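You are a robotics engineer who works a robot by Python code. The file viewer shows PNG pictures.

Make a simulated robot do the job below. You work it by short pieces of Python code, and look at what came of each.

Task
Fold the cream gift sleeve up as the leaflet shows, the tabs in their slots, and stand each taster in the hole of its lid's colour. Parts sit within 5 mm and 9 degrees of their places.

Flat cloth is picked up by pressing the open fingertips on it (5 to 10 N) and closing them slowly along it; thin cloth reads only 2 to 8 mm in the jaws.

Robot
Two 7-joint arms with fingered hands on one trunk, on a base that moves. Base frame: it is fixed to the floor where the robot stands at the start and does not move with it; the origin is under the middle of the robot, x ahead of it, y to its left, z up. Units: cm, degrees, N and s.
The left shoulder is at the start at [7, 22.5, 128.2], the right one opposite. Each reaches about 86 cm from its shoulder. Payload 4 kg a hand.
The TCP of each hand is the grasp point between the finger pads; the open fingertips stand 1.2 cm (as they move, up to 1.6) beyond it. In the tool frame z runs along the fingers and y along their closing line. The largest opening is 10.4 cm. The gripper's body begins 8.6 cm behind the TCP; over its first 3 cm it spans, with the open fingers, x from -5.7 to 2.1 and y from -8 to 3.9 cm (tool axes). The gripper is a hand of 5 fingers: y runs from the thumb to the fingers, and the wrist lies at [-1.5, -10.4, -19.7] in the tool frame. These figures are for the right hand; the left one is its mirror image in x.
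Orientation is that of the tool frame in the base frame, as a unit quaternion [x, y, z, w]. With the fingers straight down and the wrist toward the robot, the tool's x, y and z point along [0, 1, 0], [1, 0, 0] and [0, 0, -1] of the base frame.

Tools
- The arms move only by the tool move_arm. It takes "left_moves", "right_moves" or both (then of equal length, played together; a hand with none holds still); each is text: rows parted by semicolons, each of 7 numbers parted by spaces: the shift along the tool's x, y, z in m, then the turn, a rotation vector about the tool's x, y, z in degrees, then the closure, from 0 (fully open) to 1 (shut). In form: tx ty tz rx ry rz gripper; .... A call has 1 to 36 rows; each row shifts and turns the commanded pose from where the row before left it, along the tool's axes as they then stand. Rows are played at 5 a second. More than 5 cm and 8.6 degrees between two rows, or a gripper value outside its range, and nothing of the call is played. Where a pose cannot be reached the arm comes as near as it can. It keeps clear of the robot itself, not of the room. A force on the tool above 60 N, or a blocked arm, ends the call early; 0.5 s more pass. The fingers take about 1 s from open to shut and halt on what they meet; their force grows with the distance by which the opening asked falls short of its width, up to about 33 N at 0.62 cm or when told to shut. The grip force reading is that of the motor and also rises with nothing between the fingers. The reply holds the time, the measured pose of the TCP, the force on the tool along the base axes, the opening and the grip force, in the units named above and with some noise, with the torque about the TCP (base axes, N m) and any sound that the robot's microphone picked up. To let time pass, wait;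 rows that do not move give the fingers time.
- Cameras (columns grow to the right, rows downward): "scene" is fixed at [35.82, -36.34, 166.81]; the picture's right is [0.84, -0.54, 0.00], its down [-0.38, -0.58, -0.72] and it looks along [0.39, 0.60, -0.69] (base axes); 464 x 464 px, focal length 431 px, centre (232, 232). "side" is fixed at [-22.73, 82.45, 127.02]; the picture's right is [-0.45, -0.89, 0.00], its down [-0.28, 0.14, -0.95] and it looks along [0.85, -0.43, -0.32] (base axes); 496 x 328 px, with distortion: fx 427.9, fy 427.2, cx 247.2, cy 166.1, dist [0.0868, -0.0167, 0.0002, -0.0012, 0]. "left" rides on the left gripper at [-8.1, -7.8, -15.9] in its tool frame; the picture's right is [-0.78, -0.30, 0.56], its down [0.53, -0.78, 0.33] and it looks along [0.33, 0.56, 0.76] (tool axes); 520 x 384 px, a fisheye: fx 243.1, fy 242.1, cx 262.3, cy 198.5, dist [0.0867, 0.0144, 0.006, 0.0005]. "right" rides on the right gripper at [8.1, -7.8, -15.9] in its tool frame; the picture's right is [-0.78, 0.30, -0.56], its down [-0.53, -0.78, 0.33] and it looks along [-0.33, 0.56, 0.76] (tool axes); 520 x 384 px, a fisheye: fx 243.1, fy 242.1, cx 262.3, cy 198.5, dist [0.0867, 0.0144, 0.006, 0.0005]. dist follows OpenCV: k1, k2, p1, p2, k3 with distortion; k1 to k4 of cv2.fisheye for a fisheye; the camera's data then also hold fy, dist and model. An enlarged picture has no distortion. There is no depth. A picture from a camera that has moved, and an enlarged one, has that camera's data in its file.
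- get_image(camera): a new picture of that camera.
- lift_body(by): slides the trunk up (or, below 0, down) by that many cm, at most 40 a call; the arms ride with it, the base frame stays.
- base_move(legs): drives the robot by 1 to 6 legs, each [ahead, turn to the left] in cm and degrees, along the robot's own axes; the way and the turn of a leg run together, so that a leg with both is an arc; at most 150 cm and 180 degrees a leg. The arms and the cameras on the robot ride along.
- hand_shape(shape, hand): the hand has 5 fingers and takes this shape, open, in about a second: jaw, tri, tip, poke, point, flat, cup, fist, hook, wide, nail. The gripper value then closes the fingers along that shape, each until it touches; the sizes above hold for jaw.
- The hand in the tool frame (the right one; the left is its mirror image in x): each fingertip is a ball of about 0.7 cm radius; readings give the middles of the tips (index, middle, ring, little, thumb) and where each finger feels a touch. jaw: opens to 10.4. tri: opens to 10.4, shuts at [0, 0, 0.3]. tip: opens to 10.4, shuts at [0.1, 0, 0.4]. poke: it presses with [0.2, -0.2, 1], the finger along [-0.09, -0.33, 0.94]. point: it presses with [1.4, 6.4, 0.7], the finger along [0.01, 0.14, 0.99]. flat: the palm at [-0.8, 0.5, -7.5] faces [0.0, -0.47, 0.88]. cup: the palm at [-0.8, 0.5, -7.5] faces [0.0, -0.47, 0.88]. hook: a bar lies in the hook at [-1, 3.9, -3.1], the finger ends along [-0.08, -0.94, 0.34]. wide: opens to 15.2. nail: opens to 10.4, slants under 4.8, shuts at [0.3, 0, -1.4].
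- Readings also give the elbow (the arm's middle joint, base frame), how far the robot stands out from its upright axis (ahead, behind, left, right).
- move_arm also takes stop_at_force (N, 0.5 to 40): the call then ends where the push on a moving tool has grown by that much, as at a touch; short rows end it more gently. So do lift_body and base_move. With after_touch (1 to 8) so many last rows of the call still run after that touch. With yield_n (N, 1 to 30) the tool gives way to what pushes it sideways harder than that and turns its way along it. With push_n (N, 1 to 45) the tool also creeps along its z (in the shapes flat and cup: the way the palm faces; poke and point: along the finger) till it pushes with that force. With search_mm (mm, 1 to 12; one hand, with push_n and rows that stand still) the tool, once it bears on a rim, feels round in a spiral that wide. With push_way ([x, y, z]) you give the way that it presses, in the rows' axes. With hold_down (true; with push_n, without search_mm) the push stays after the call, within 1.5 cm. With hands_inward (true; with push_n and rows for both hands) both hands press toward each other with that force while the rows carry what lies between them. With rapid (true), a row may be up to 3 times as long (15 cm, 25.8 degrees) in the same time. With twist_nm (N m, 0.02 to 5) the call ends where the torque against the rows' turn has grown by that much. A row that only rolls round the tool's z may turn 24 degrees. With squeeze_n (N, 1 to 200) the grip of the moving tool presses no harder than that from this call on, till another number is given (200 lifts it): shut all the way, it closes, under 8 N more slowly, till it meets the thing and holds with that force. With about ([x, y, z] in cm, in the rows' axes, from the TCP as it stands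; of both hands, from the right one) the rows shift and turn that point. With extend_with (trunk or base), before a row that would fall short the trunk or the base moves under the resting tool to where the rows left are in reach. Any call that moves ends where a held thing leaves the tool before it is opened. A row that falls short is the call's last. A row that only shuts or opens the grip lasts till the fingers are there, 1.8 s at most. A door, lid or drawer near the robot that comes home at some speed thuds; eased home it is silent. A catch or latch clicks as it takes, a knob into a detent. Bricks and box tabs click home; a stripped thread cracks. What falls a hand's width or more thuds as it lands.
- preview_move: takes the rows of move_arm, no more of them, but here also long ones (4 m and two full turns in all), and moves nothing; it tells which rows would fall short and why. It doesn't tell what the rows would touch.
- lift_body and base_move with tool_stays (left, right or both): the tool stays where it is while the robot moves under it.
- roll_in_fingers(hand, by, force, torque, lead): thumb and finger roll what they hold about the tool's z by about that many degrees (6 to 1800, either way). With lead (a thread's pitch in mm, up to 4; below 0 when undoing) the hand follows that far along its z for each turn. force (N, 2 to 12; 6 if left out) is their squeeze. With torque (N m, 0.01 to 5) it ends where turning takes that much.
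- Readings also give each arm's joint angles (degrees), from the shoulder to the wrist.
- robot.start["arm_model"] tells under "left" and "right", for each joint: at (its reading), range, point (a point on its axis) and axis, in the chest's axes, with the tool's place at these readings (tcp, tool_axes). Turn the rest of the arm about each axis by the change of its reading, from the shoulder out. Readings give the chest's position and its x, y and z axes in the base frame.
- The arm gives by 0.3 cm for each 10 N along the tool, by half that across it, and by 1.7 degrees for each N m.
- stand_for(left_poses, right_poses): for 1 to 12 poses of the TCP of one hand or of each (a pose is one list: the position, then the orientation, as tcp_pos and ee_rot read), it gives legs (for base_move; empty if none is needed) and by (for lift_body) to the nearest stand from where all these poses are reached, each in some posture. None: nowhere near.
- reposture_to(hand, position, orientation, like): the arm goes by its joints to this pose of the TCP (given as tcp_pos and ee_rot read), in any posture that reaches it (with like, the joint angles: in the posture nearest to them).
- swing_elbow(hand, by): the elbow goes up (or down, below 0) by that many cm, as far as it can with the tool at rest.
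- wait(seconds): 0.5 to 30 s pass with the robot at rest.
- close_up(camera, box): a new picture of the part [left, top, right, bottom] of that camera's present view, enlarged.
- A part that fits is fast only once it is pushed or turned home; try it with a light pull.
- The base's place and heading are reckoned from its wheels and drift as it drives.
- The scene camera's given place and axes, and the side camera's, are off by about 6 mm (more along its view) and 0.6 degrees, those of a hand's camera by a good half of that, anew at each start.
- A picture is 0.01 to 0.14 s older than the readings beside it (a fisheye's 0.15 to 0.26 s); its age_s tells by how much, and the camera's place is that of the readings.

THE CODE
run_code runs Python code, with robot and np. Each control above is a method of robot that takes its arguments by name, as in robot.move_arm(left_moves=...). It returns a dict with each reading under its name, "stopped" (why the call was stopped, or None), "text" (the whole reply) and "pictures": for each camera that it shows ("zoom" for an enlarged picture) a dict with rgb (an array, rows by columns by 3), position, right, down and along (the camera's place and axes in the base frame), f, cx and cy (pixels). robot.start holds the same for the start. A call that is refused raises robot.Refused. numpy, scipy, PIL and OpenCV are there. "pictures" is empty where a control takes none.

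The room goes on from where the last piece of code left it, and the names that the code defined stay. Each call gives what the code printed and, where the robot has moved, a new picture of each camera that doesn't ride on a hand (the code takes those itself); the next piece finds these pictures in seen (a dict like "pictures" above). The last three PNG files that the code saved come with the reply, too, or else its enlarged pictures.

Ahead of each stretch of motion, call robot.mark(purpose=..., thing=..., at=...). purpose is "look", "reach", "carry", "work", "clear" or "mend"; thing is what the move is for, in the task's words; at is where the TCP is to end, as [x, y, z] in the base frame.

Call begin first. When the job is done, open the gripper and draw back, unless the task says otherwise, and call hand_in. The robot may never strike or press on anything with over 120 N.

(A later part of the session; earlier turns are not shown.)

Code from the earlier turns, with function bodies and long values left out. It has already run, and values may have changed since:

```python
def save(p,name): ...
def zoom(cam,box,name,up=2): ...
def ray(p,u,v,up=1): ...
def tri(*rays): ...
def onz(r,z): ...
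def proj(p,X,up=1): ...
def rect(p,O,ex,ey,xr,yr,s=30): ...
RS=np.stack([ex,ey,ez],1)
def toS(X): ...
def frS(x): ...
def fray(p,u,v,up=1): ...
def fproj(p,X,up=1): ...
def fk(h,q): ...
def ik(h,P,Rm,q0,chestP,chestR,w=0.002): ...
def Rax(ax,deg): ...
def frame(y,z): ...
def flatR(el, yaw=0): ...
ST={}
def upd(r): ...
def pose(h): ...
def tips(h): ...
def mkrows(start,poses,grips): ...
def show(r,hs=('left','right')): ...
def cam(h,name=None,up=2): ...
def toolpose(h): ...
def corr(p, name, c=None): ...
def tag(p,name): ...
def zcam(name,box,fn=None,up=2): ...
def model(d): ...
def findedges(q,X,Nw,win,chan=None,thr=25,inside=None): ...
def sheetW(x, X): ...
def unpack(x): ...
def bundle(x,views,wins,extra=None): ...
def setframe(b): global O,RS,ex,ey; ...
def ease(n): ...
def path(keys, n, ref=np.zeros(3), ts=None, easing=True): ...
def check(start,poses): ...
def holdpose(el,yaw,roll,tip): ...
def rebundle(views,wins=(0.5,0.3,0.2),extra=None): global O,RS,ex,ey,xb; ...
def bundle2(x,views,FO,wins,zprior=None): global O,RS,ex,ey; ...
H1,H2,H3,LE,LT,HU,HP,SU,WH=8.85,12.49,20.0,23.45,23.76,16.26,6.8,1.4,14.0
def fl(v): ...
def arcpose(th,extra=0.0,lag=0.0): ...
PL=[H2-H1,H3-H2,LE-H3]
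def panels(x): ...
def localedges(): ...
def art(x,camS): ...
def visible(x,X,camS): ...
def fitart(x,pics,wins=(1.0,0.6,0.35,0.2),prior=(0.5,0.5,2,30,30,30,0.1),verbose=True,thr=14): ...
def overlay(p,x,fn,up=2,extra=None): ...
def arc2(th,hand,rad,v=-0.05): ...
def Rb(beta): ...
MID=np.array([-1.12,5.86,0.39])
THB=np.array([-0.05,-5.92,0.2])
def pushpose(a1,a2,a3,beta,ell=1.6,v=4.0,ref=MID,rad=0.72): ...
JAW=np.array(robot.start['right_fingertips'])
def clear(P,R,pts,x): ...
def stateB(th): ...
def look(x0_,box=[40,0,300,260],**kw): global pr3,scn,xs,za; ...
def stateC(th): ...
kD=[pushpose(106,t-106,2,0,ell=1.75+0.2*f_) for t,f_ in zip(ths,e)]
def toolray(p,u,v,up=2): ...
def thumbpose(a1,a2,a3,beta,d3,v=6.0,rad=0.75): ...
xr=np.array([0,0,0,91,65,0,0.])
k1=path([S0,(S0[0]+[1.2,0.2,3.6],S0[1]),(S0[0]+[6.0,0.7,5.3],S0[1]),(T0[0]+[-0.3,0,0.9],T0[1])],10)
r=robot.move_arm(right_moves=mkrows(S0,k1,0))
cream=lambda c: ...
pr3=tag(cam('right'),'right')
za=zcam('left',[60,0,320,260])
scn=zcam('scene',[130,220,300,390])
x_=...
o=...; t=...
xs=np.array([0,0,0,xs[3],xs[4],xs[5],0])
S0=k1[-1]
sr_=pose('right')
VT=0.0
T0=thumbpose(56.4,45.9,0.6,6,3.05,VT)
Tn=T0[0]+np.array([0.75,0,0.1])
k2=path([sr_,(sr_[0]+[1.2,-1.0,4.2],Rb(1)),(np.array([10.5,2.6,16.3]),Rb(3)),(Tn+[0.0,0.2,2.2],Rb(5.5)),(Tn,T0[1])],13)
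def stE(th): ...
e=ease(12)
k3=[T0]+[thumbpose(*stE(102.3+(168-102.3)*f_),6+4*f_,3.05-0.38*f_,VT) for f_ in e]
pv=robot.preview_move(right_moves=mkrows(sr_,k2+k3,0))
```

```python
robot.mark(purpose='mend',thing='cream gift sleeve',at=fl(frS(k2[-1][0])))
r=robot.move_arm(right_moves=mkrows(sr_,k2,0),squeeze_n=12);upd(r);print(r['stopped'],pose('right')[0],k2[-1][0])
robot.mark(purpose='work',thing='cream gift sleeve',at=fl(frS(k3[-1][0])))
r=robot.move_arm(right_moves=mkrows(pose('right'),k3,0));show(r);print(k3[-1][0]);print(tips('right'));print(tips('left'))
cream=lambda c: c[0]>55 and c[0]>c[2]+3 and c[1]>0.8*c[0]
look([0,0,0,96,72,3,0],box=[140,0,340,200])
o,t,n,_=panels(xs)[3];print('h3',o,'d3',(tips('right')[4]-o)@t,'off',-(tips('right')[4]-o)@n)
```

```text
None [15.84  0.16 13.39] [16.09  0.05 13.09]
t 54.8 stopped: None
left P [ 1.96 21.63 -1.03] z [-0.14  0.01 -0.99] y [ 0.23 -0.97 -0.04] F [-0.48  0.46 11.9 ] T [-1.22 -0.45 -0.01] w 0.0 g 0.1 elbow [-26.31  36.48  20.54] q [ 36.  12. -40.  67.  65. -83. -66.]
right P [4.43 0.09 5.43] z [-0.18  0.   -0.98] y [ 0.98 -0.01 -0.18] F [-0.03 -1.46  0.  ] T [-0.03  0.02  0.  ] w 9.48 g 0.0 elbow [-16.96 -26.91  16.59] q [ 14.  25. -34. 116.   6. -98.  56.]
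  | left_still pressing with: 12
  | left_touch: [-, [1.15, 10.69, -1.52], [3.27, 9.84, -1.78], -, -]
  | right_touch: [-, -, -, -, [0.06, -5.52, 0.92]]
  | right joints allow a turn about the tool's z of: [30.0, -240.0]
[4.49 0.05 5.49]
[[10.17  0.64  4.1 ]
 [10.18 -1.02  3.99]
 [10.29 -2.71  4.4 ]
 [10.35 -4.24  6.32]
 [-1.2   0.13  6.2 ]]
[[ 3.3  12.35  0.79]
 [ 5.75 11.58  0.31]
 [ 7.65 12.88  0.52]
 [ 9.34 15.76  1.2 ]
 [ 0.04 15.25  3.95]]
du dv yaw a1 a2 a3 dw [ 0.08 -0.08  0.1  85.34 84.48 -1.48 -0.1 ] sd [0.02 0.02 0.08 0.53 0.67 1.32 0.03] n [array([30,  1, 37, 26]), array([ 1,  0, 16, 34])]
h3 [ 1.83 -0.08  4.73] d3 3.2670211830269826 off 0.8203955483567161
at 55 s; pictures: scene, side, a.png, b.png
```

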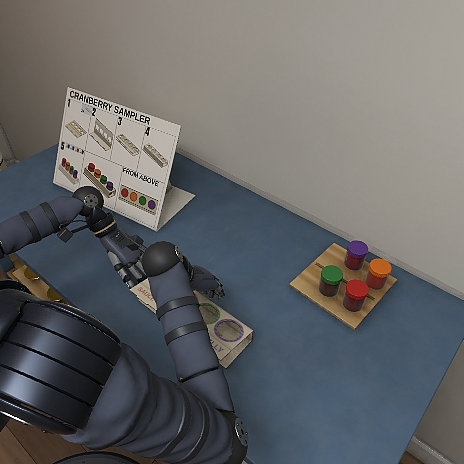

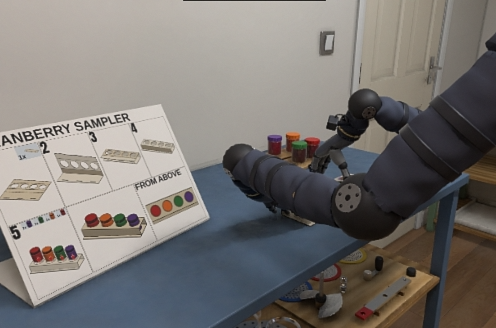

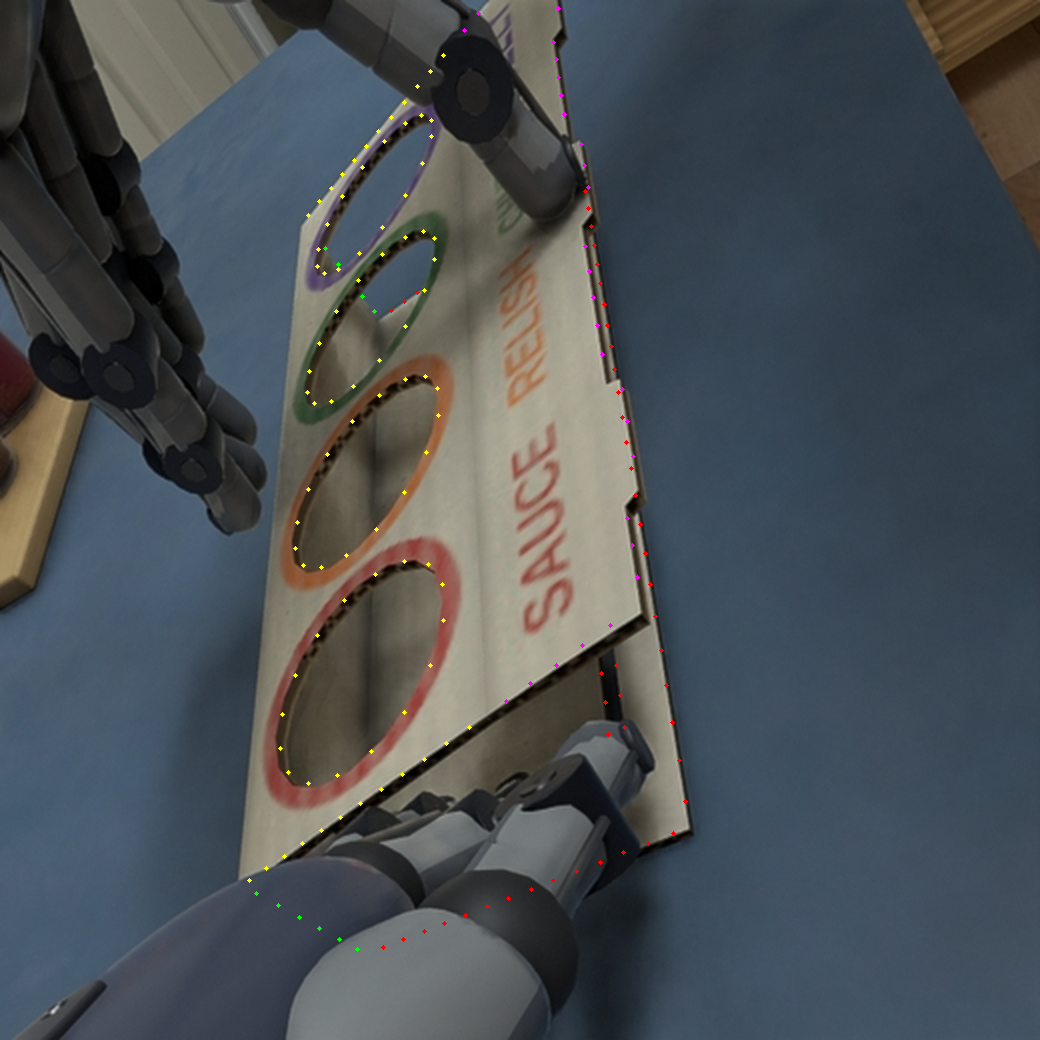

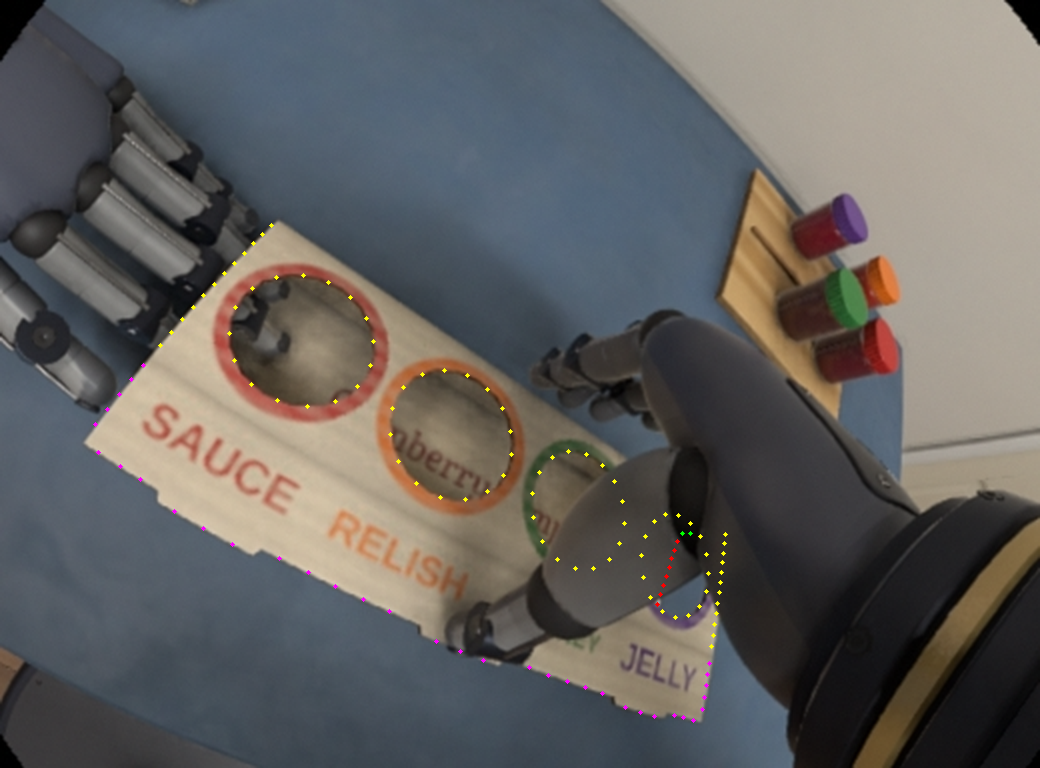

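```python
def jawpose(T,F,v=0.0):
    # thumb and middle fingertip centres (u,w) -> TCP pose and closure
    T=np.array(T,float);F=np.array(F,float);d=F-T;D=np.hypot(*d);g=max(0,(11.78-D)/10.3)
    beta=np.degrees(np.arctan2(-d[1],d[0]))-np.degrees(0.19/D);R=Rb(beta)
    th=np.array([-0.05,-5.92+5.15*g,0.2]);return (np.array([T[0],v,T[1]])-R@th,R),g,beta
def thumbat(a1,th,a3,d3):
    o,t,n,_=panels([0,0,0,a1,th-a1,a3,0])[3];return (o+d3*t-0.86*n)[[0,2]]
k4=[];g4=[]
for th,a3,d3,fw in[(171.5,3,3.2,3.75),(174.5,8,3.15,3.4),(175,18,3.1,3.1),(175,30,3.0,2.95),(175,42,2.92,2.9),(175,53,2.84,2.9),(175,62,2.77,2.9),(175,70,2.7,2.9)]:
    T=thumbat(86,th,a3,d3);p,g,b=jawpose(T,[10.15,fw]);g=0 if g<0.03 else g
    if g==0: p=(np.array([T[0],0,T[1]])-p[1]@THB,p[1])
    k4.append(p);g4.append(g);print(T,round(g,3),round(b,1),p[0])
S0=k3[-1];print(check(S0,k4))
robot.mark(purpose='work',thing='cream gift sleeve',at=fl(frS(k4[-1][0])))
r=robot.move_arm(right_moves=mkrows(S0,k4,g4));show(r);print(k4[-1][0]);print(tips('right'));print(tips('left'))
look([0,0,0,86,89,68,0],box=[150,10,330,190])
o,t,n,_=panels(xs)[3];print('h3',o,'tab',o+t*(LT-H3),'d3',(tips('right')[4]-o)@t,'off',-(tips('right')[4]-o)@n)
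```

```text
[-1.43  5.78] 0 9.0 [4.45 0.05 5.05]
[-1.56  4.95] 0 6.6 [4.35 0.05 4.46]
[-1.59  4.3 ] 0 4.9 [4.32 0.05 3.99]
[-1.46  3.67] 0 2.6 [4.46 0.05 3.6 ]
[-1.23  3.09] 0.039 0.0 [4.49 0.05 3.29]
[-0.92  2.63] 0.069 -2.4 [4.63 0.05 3.06]
[-0.61  2.31] 0.098 -4.2 [4.78 0.05 2.9 ]
[-0.3   2.08] 0.126 -5.5 [4.93 0.05 2.79]
(np.float64(0.59), np.float64(2.62))
t 57.3 stopped: None
left P [ 2.15 21.8  -1.3 ] z [-0.14  0.   -0.99] y [ 0.23 -0.97 -0.03] F [ 1.19  2.14 11.8 ] T [-1.51 -0.44  0.04] w 0.0 g 0.1 elbow [-26.45  36.48  20.26] q [ 36.  12. -39.  66.  65. -82. -66.]
right P [5.08 0.12 2.63] z [ 0.09  0.01 -1.  ] y [ 1.   -0.    0.09] F [-2.01 -0.74  3.9 ] T [ 0.04  0.12 -0.02] w 9.29 g 0.1 elbow [-19.76 -29.38  16.53] q [  7.  27. -40. 117. -12. -84.  65.]
  | left_still pressing with: 12
  | left_touch: [-, [1.14, 10.79, -1.7], [3.28, 9.86, -2.01], -, -]
  | right_touch: [-, -, -, -, [-0.05, -4.9, 0.72]]
  | right joints allow a turn about the tool's z of: [70.0, -270.0]
[4.93 0.05 2.79]
[[10.3   0.75  2.7 ]
 [10.38 -0.94  2.63]
 [10.32 -2.55  3.05]
 [10.29 -4.21  4.77]
 [-0.18  0.16  1.84]]
[[ 3.53 12.24  0.75]
 [ 5.93 11.61  0.2 ]
 [ 7.94 13.04  0.45]
 [ 9.53 16.09  0.93]
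 [ 0.26 15.44  3.73]]
du dv yaw a1 a2 a3 dw [ -0.39  -0.33   0.37  70.33 109.2   37.93   0.03] sd [0.02 0.02 0.1  0.93 1.03 1.92 0.03] n [array([13,  1, 34, 18]), array([24,  0, 18, 33])]
h3 [ 2.18 -0.31  3.4 ] tab [-0.8  -0.33  1.11] d3 2.8196987340722313 off 0.20219564404259188
at 58 s; pictures: scene, side, a.png, b.png
```

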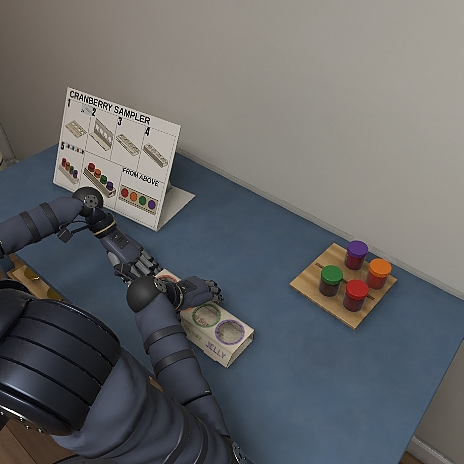

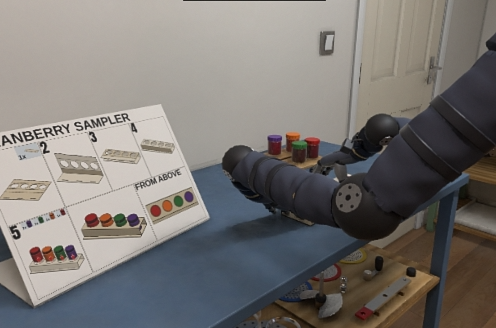

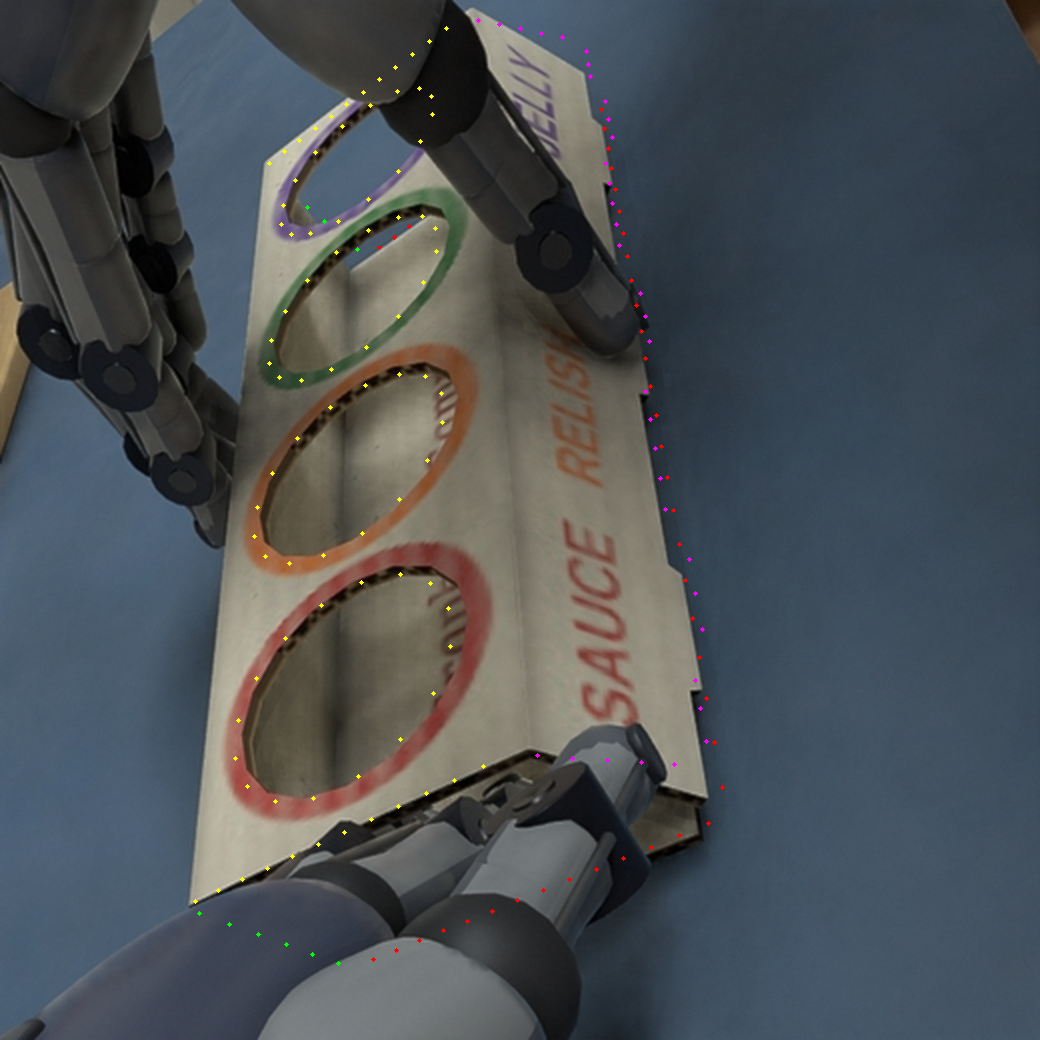

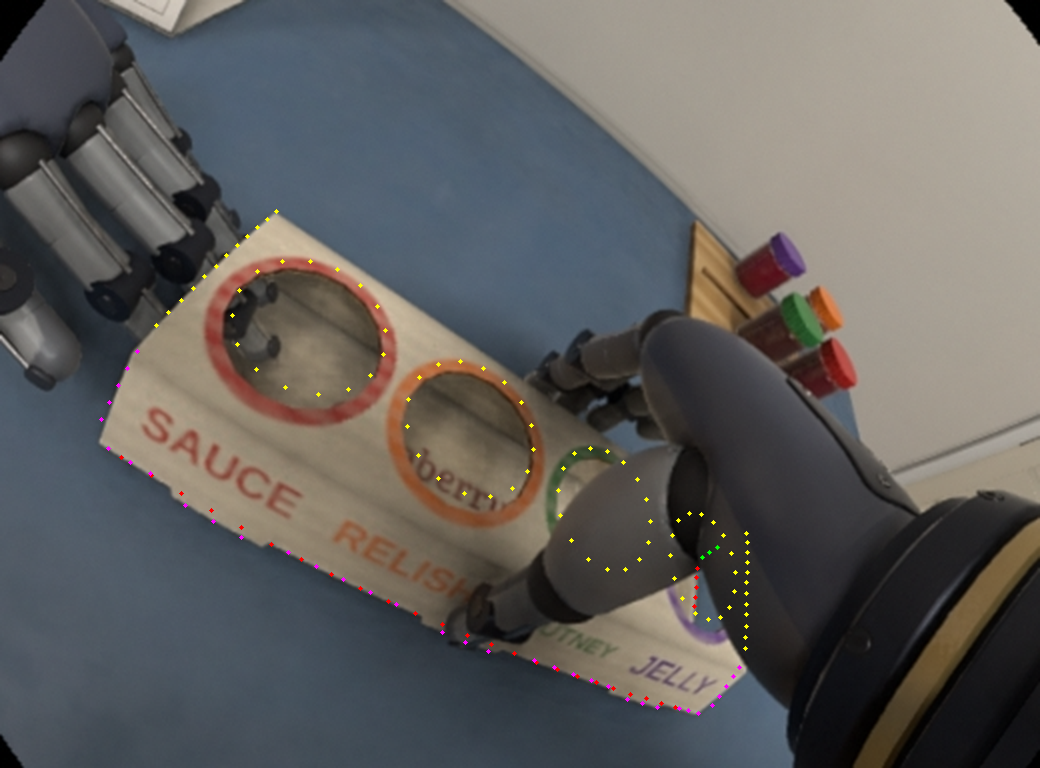

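```python
ql=corr(za,'left');qr=corr(pr3,'right')
for nme,a,b in[('h2L',(190,903),(277,211)),('h3L',(530,750),(137,346)),('wallL',(706,797),(100,442)),('h3R',(470,8),(746,672)),('wallR',(585,73),(698,714))]:
    X,e=tri(fray(ql,*a,up=2),fray(qr,*b,up=2));print(nme,toS(X),np.round(e[0],2))
def onplane(q,px,axis,val,up=2):
    o,d=fray(q,*px,up=up);o=toS(o);d=RS.T@d;return o+d*(val-o[axis])/d[axis]
for nme,a,vv in[('h2L',(190,903),14),('h3L',(530,750),14),('wallL',(706,797),14),('baseL',(701,836),14),('h2R',(266,161),-14),('h3R',(470,8),-14),('wallR',(585,73),-14),('h1R',(352,270),-14)]:
    print(nme,onplane(ql,a,1,vv))
print(onplane(ql,(701,836),2,0),onplane(ql,(352,270),2,0))
scn=zcam('scene',[190,300,270,380],'a.png');zb=zcam('left',[215,110,300,195],'b.png');zc=zcam('side',[255,170,335,235],'c.png')
```

```text
h2L [ 9.3  13.72  3.44] 0.04
h3L [ 1.74 13.7   3.44] 0.01
wallL [-0.45 13.65  0.67] 0.12
h3R [  1.85 -14.73   3.42] 0.17
wallR [ -0.27 -14.93   0.54] 0.13
h2L [ 9.03 14.    3.72]
h3L [ 1.58 14.    3.71]
wallL [-0.45 14.    1.08]
baseL [ 0.05 14.    0.15]
h2R [  9.34 -14.     3.62]
h3R [  1.89 -14.     3.67]
wallR [ -0.25 -14.     0.88]
h1R [  9.03 -14.     0.02]
[ 0.1  13.87  0.  ] [  9.05 -14.06   0.  ]
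at 58 s; pictures: a.png, b.png, c.png
```

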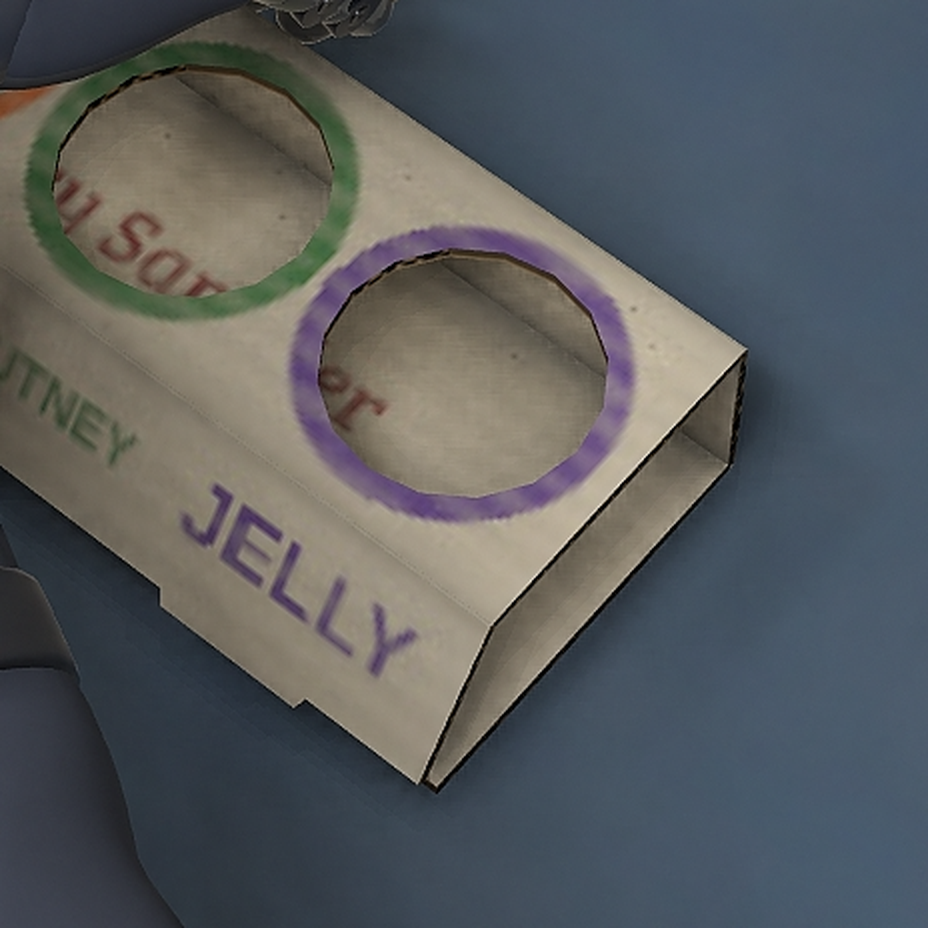

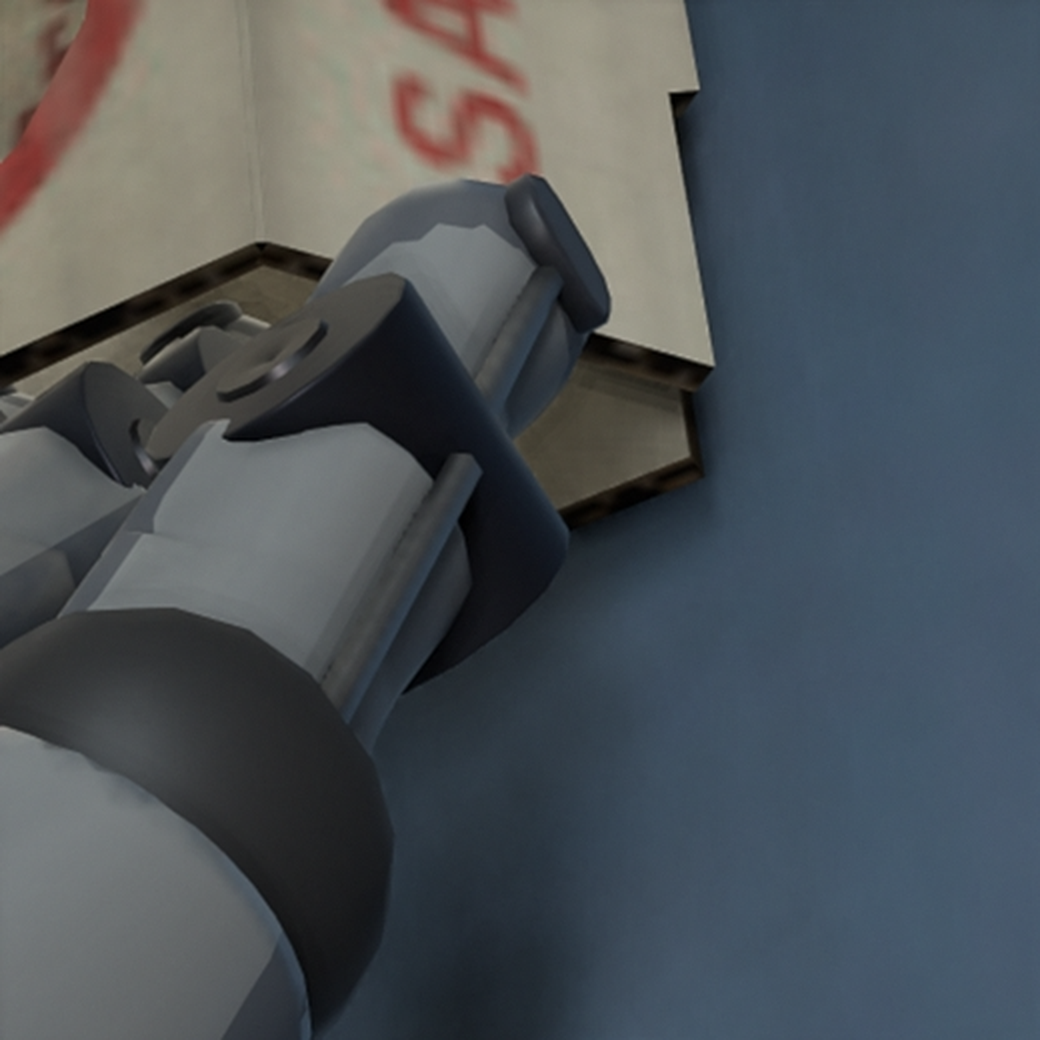

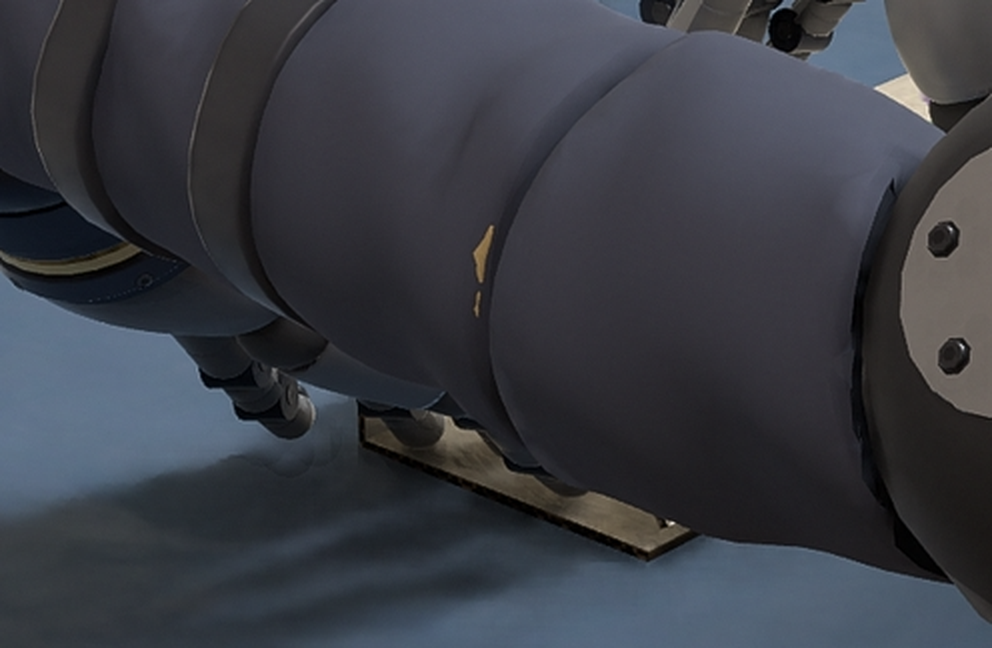

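```python
S0=k4[-1];Tm=tips('right');offT=Tm[4][[0,2]]-thumbat(86,175,70,2.7);offF=Tm[1][[0,2]]-np.array([10.15,2.9]);print(offT,offF)
k5=[];g5=[]
for T,F in[((0.13,1.65),(10.33,2.8)),((0.42,1.52),(10.27,2.95)),((0.68,1.42),(10.2,3.05)),((0.9,1.3),(10.1,3.12)),((1.02,1.15),(10.2,3.12))]:
    p,g,b=jawpose(np.array(T)-offT,np.array(F)-offF);k5.append(p);g5.append(g)
g5[-1]=g5[-2];k5[-1]=(k5[-2][0]+np.array([0.1,0,-0.15]),k5[-2][1]);print(np.round(g5,3),check(S0,k5))
robot.mark(purpose='work',thing='tabs of the cream gift sleeve',at=fl(frS(k5[-1][0])))
r=robot.move_arm(right_moves=mkrows(S0,k5,g5));show(r);print(k5[-1][0]);print(tips('right'));print(tips('left'))
za=zcam('left',[150,10,330,190],'a.png');pr3=tag(cam('right'),'right');zr=zcam('right',[30,90,290,350],'b.png');scn=zcam('scene',[190,300,270,380],'c.png')
```

```text
[ 0.11 -0.23] [ 0.23 -0.27]
[0.16 0.19 0.22 0.24 0.24] (np.float64(0.18), np.float64(2.21))
t 59.0 stopped: None
left P [ 2.02 21.66 -1.19] z [-0.14 -0.01 -0.99] y [ 0.23 -0.97 -0.03] F [ 0.58  0.87 12.2 ] T [-1.66 -0.45  0.02] w 0.0 g 0.2 elbow [-26.45  36.48  20.26] q [ 35.  12. -39.  66.  65. -82. -66.]
right P [5.44 0.06 2.56] z [ 0.21  0.   -0.98] y [ 0.98 -0.    0.21] F [-2.84 -0.38  3.8 ] T [0.02 0.17 0.06] w 9.04 g 4.9 elbow [-20.94 -29.74  16.33] q [  4.  28. -43. 116. -22. -80.  69.]
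  | left_still pressing with: 12
  | left_touch: [-, [1.07, 10.57, -1.56], [3.41, 9.73, -1.9], -, -]
  | right_touch: [-, -, [-2.73, 4.17, 0.06], -, [-0.01, -4.59, 0.56]]
  | right joints allow a turn about the tool's z of: [80.0, -300.0]
[5.4  0.05 2.6 ]
[[10.43  0.71  3.08]
 [10.36 -1.08  3.27]
 [10.16 -2.68  3.6 ]
 [ 9.84 -4.25  5.01]
 [ 0.53  0.08  1.13]]
[[ 3.46 12.44  0.74]
 [ 5.84 11.59  0.4 ]
 [ 7.88 12.89  0.52]
 [ 9.43 15.92  1.11]
 [ 0.14 15.33  3.87]]
at 59 s; pictures: scene, side, a.png, b.png, c.png
```

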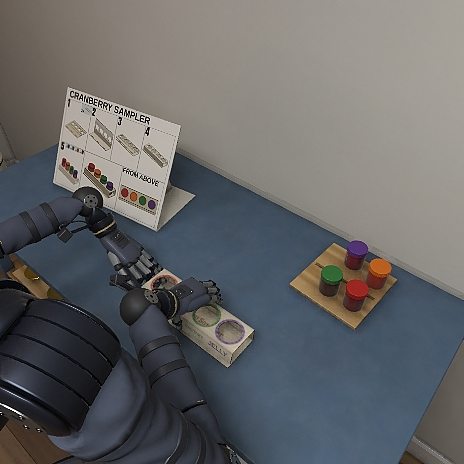

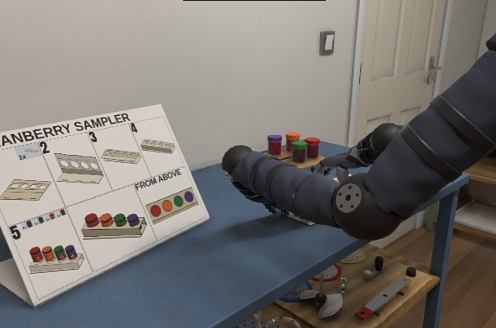

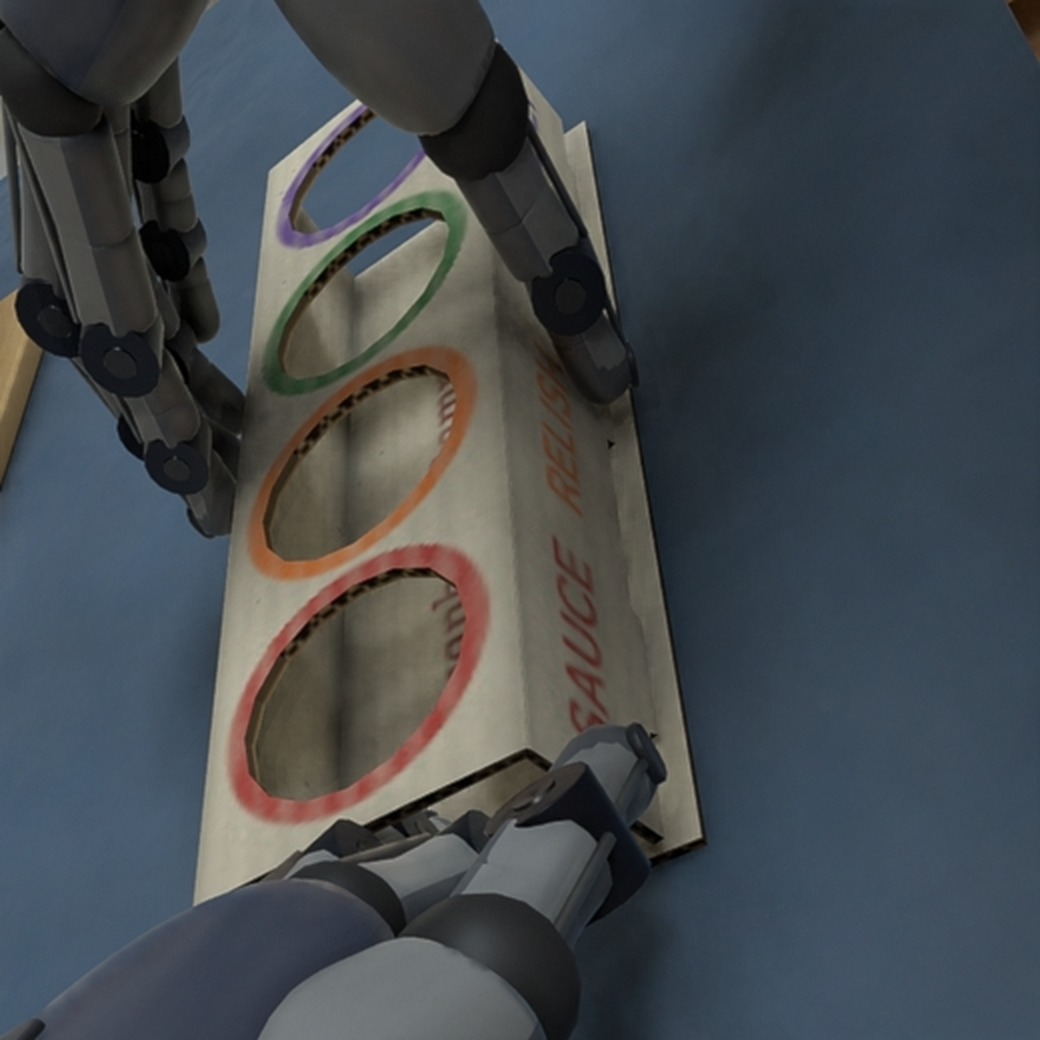

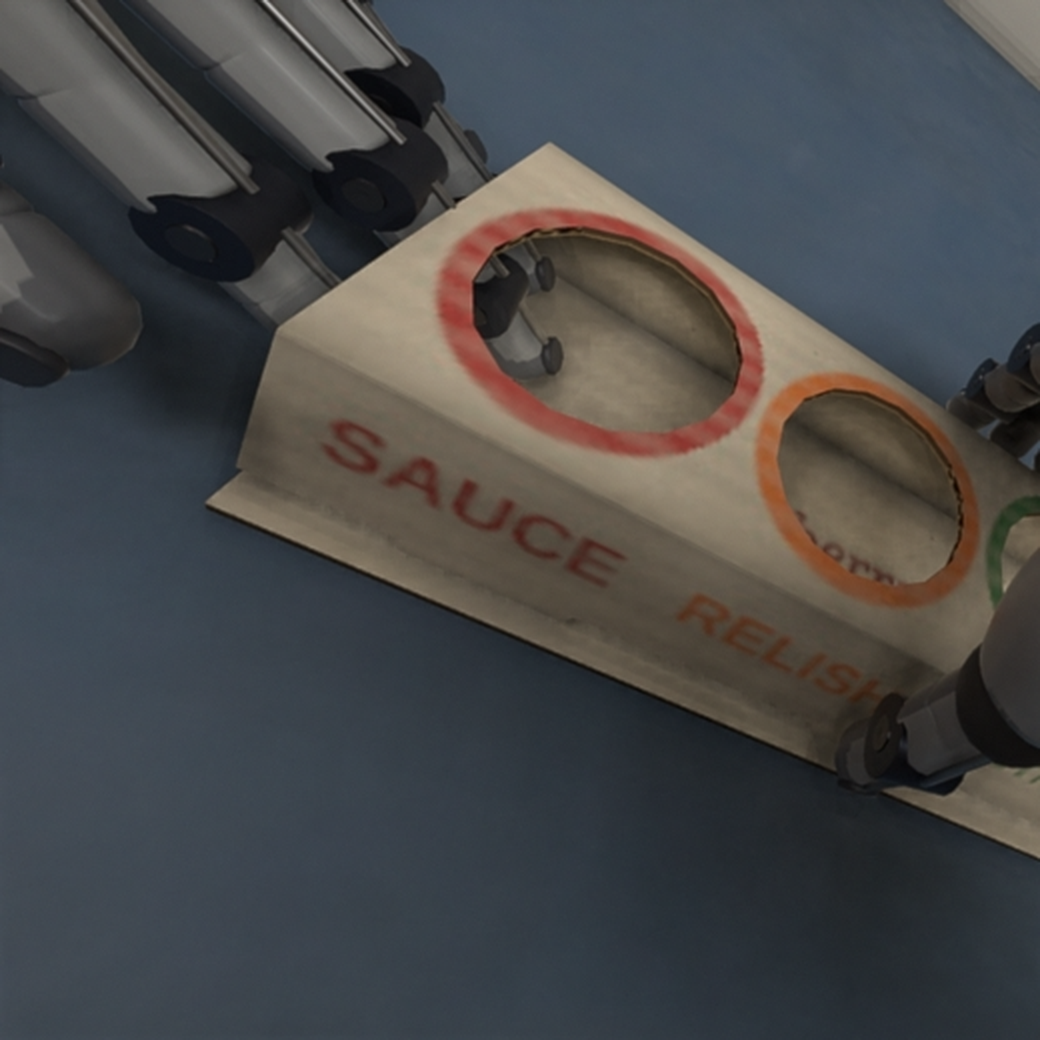

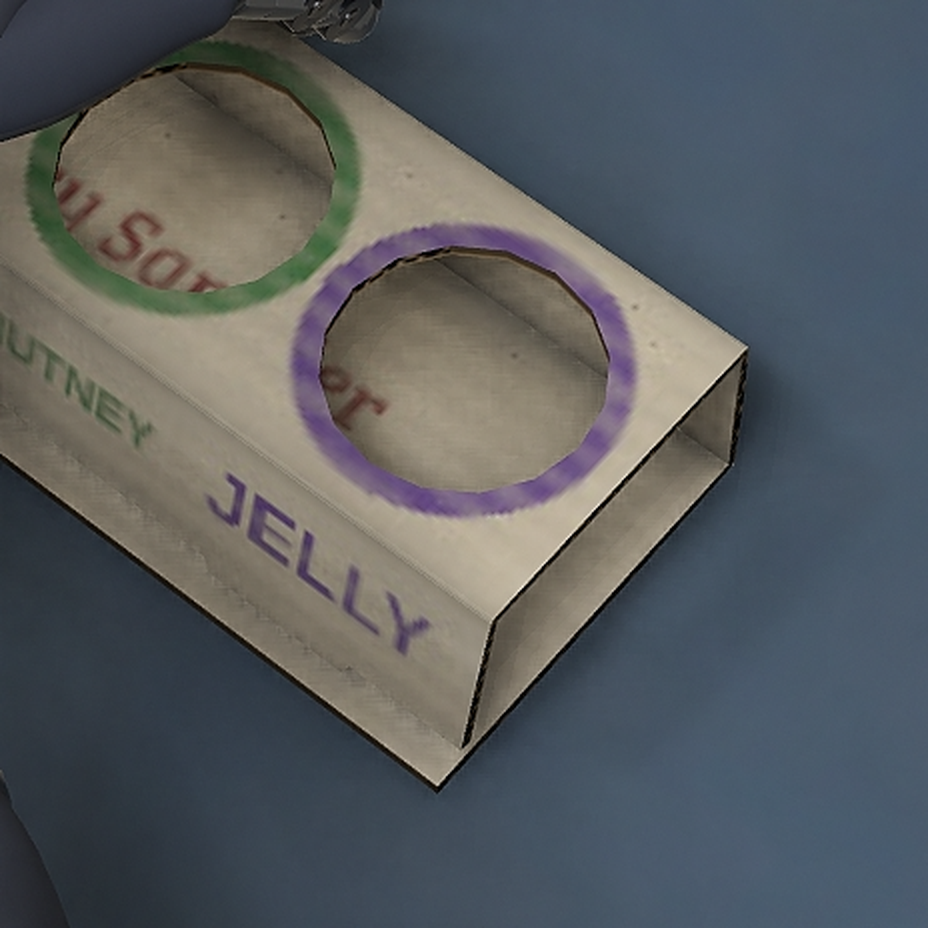

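```python
r=robot.wait(seconds=0.5);show(r,['right']);print(tips('right'))
za=zcam('left',[150,10,330,190],'a.png');zb=zcam('left',[225,90,295,160],'b.png');scn=zcam('scene',[190,300,270,380],'c.png')
```

```text
t 59.5 stopped: None
right P [5.47 0.07 2.56] z [ 0.22  0.   -0.98] y [ 0.98 -0.    0.22] F [-1.76 -0.61  2.7 ] T [-0.02  0.16  0.  ] w 8.81 g 7.8 elbow [-20.94 -29.74  16.33] q [  5.  28. -43. 116. -22. -80.  69.]
  | left_mean force: [0.71, 0.42, 12.03]
  | left_still pressing with: 12
  | left_touch: [[-1.06, 9.13, -1.15], [1.08, 10.56, -1.64], [3.3, 9.71, -1.7], -, -]
  | right_mean force: [-2.25, -0.79, 3.3]
  | right_touch: [[0.64, 4.24, 0.05], -, [-2.67, 4.25, 0.17], -, [-0.02, -4.51, 0.6]]
[[10.25  0.71  3.17]
 [10.39 -1.08  3.28]
 [10.19 -2.68  3.62]
 [ 9.86 -4.25  5.03]
 [ 0.56  0.08  1.11]]
at 61 s; pictures: scene, side, a.png, b.png, c.png
```

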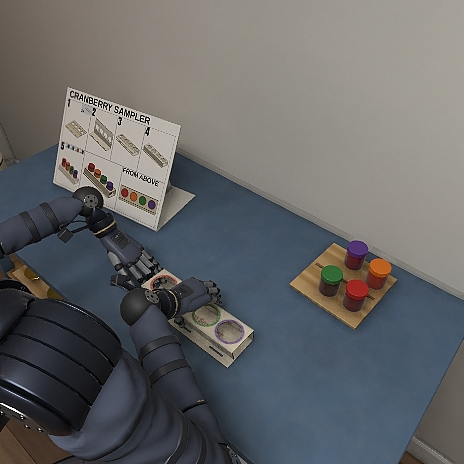

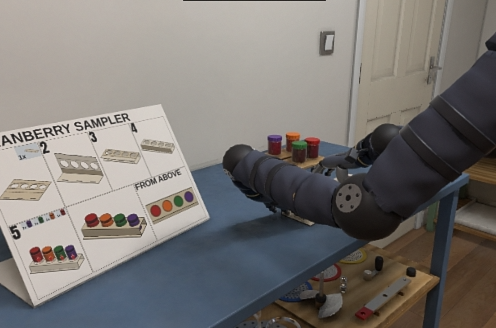

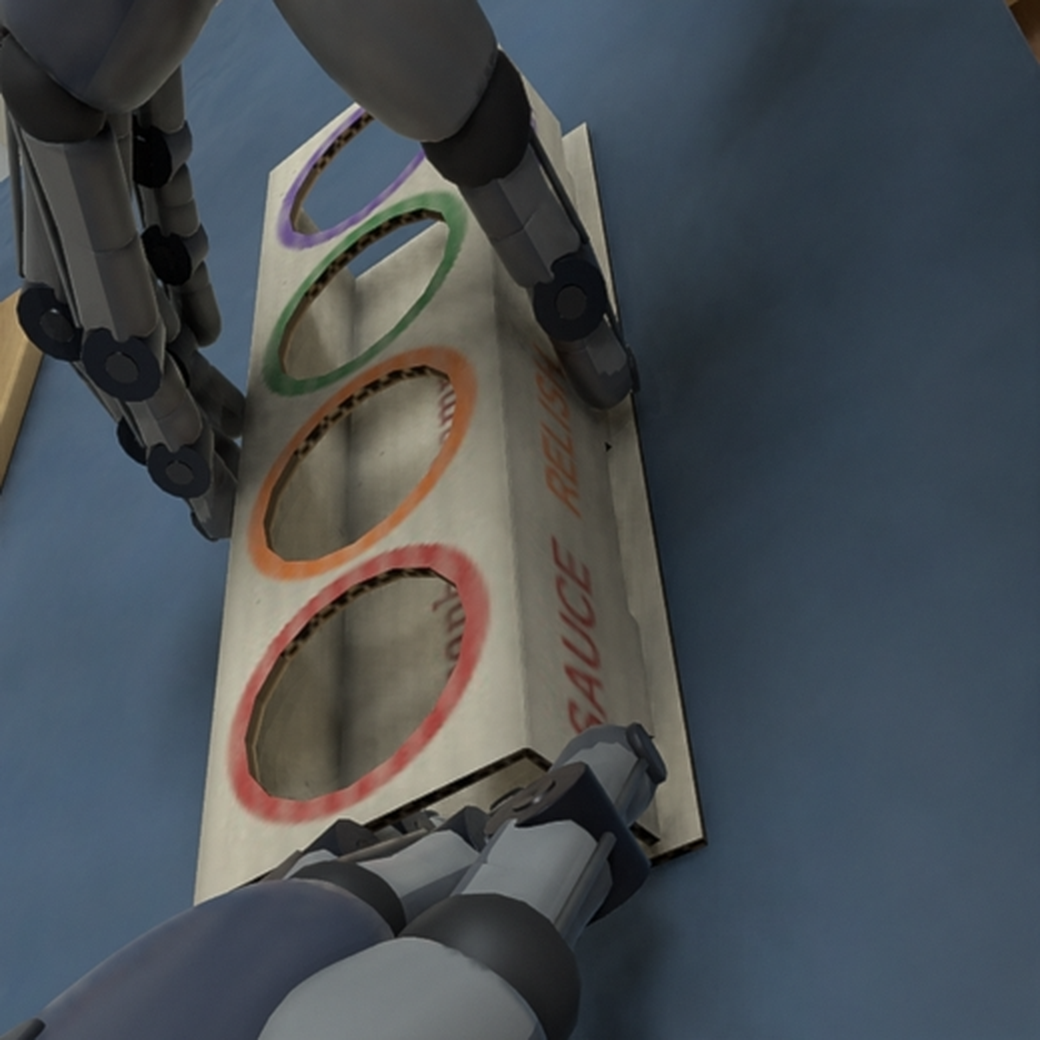

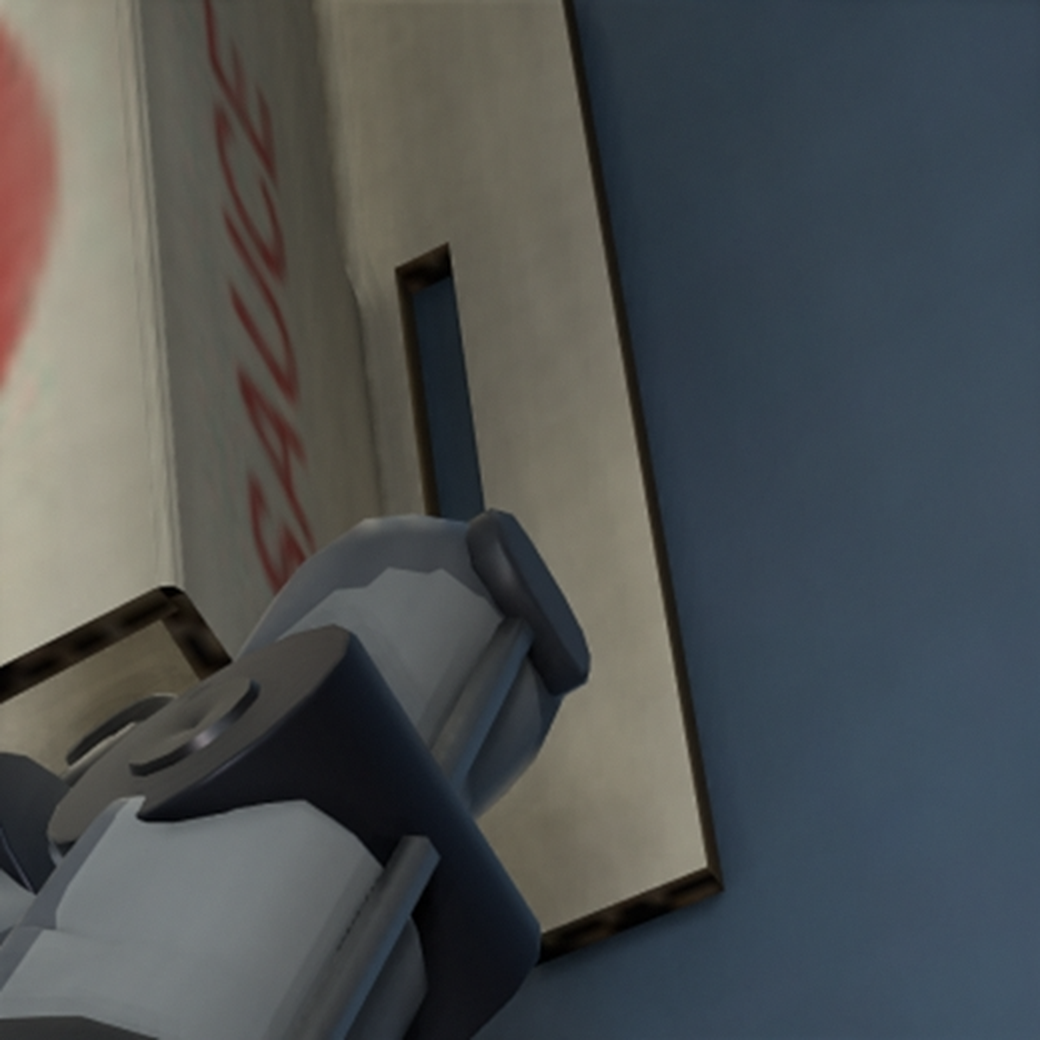

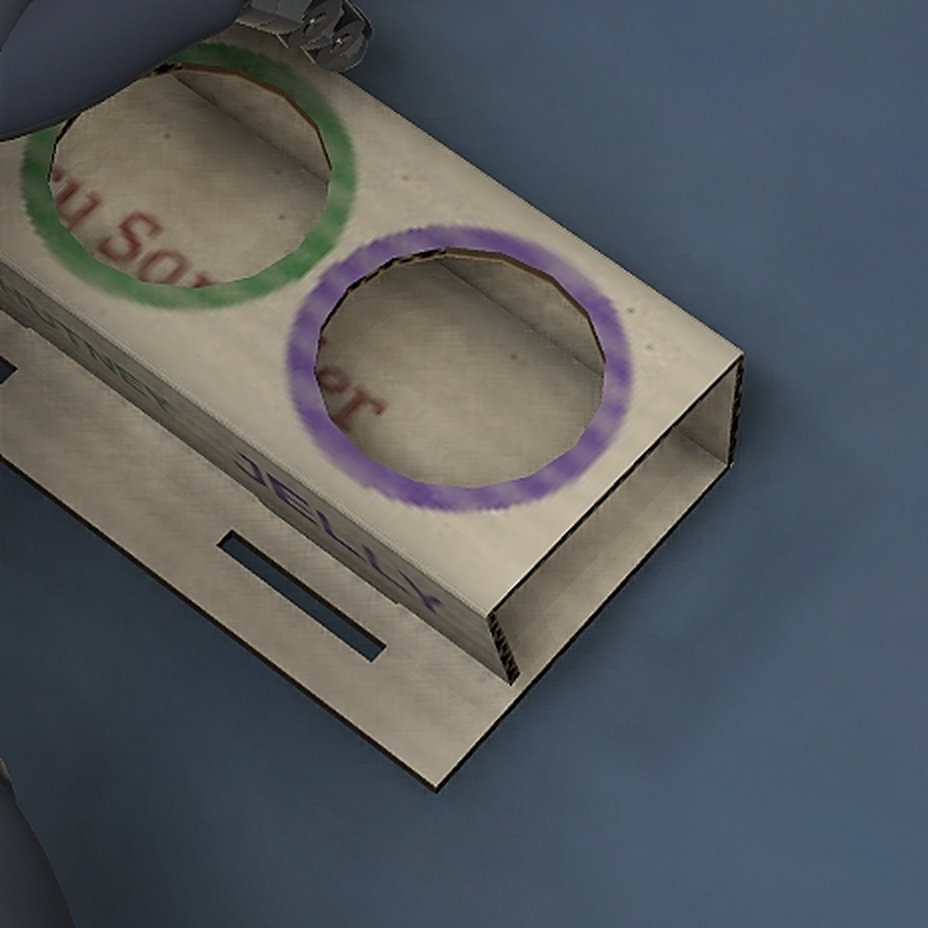

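```python
r=robot.wait(seconds=0.5);show(r);print(tips('right'));print(ST['right_fingertips']);print(tips('left'))
za=zcam('left',[150,10,330,190],'a.png');zr=zcam('right',[30,90,290,350],'b.png');zb=zcam('left',[225,40,295,110],'c.png')
```

```text
t 61.8 stopped: None
left P [ 2.11 21.6  -0.91] z [-0.14  0.   -0.99] y [ 0.23 -0.97 -0.04] F [ 1.33 -1.46 11.3 ] T [-1.29 -0.49  0.03] w 0.0 g 0.0 elbow [-26.72  36.62  20.3 ] q [ 35.  12. -40.  67.  65. -82. -66.]
right P [5.64 0.17 2.58] z [ 0.22  0.   -0.98] y [ 0.98 -0.    0.22] F [-0.3   0.72  0.5 ] T [-0.    0.06 -0.01] w 7.71 g 0.4 elbow [-21.25 -29.8   16.15] q [  4.  28. -43. 116. -22. -80.  69.]
  | left_mean force: [1.11, -0.95, 11.96]
  | left_still pressing with: 12
  | left_touch: [-, [1.2, 10.54, -1.58], [3.36, 9.87, -1.8], -, -]
  | right_mean force: [-0.23, -0.03, 0.62]
  | right_touch: [[0.57, 3.94, 0.07], [-1.12, 3.88, 0.15], -, -, [-0.13, -4.15, 0.32]]
[[10.15  0.81  3.2 ]
 [10.09 -0.97  3.16]
 [10.03 -2.66  3.56]
 [ 9.43 -4.15  4.59]
 [ 1.02  0.1   1.2 ]]
[[0.66, 4.54, 0.39], [-1.12, 4.48, 0.41], [-2.81, 4.51, 0.01], [-4.3, 4.16, -1.13], [-0.09, -4.81, 0.34]]
[[ 3.38 12.32  0.84]
 [ 5.91 11.48  0.38]
 [ 7.97 12.82  0.69]
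 [ 9.51 15.83  1.34]
 [ 0.22 15.22  4.09]]
at 62 s; pictures: scene, side, a.png, b.png, c.png
```

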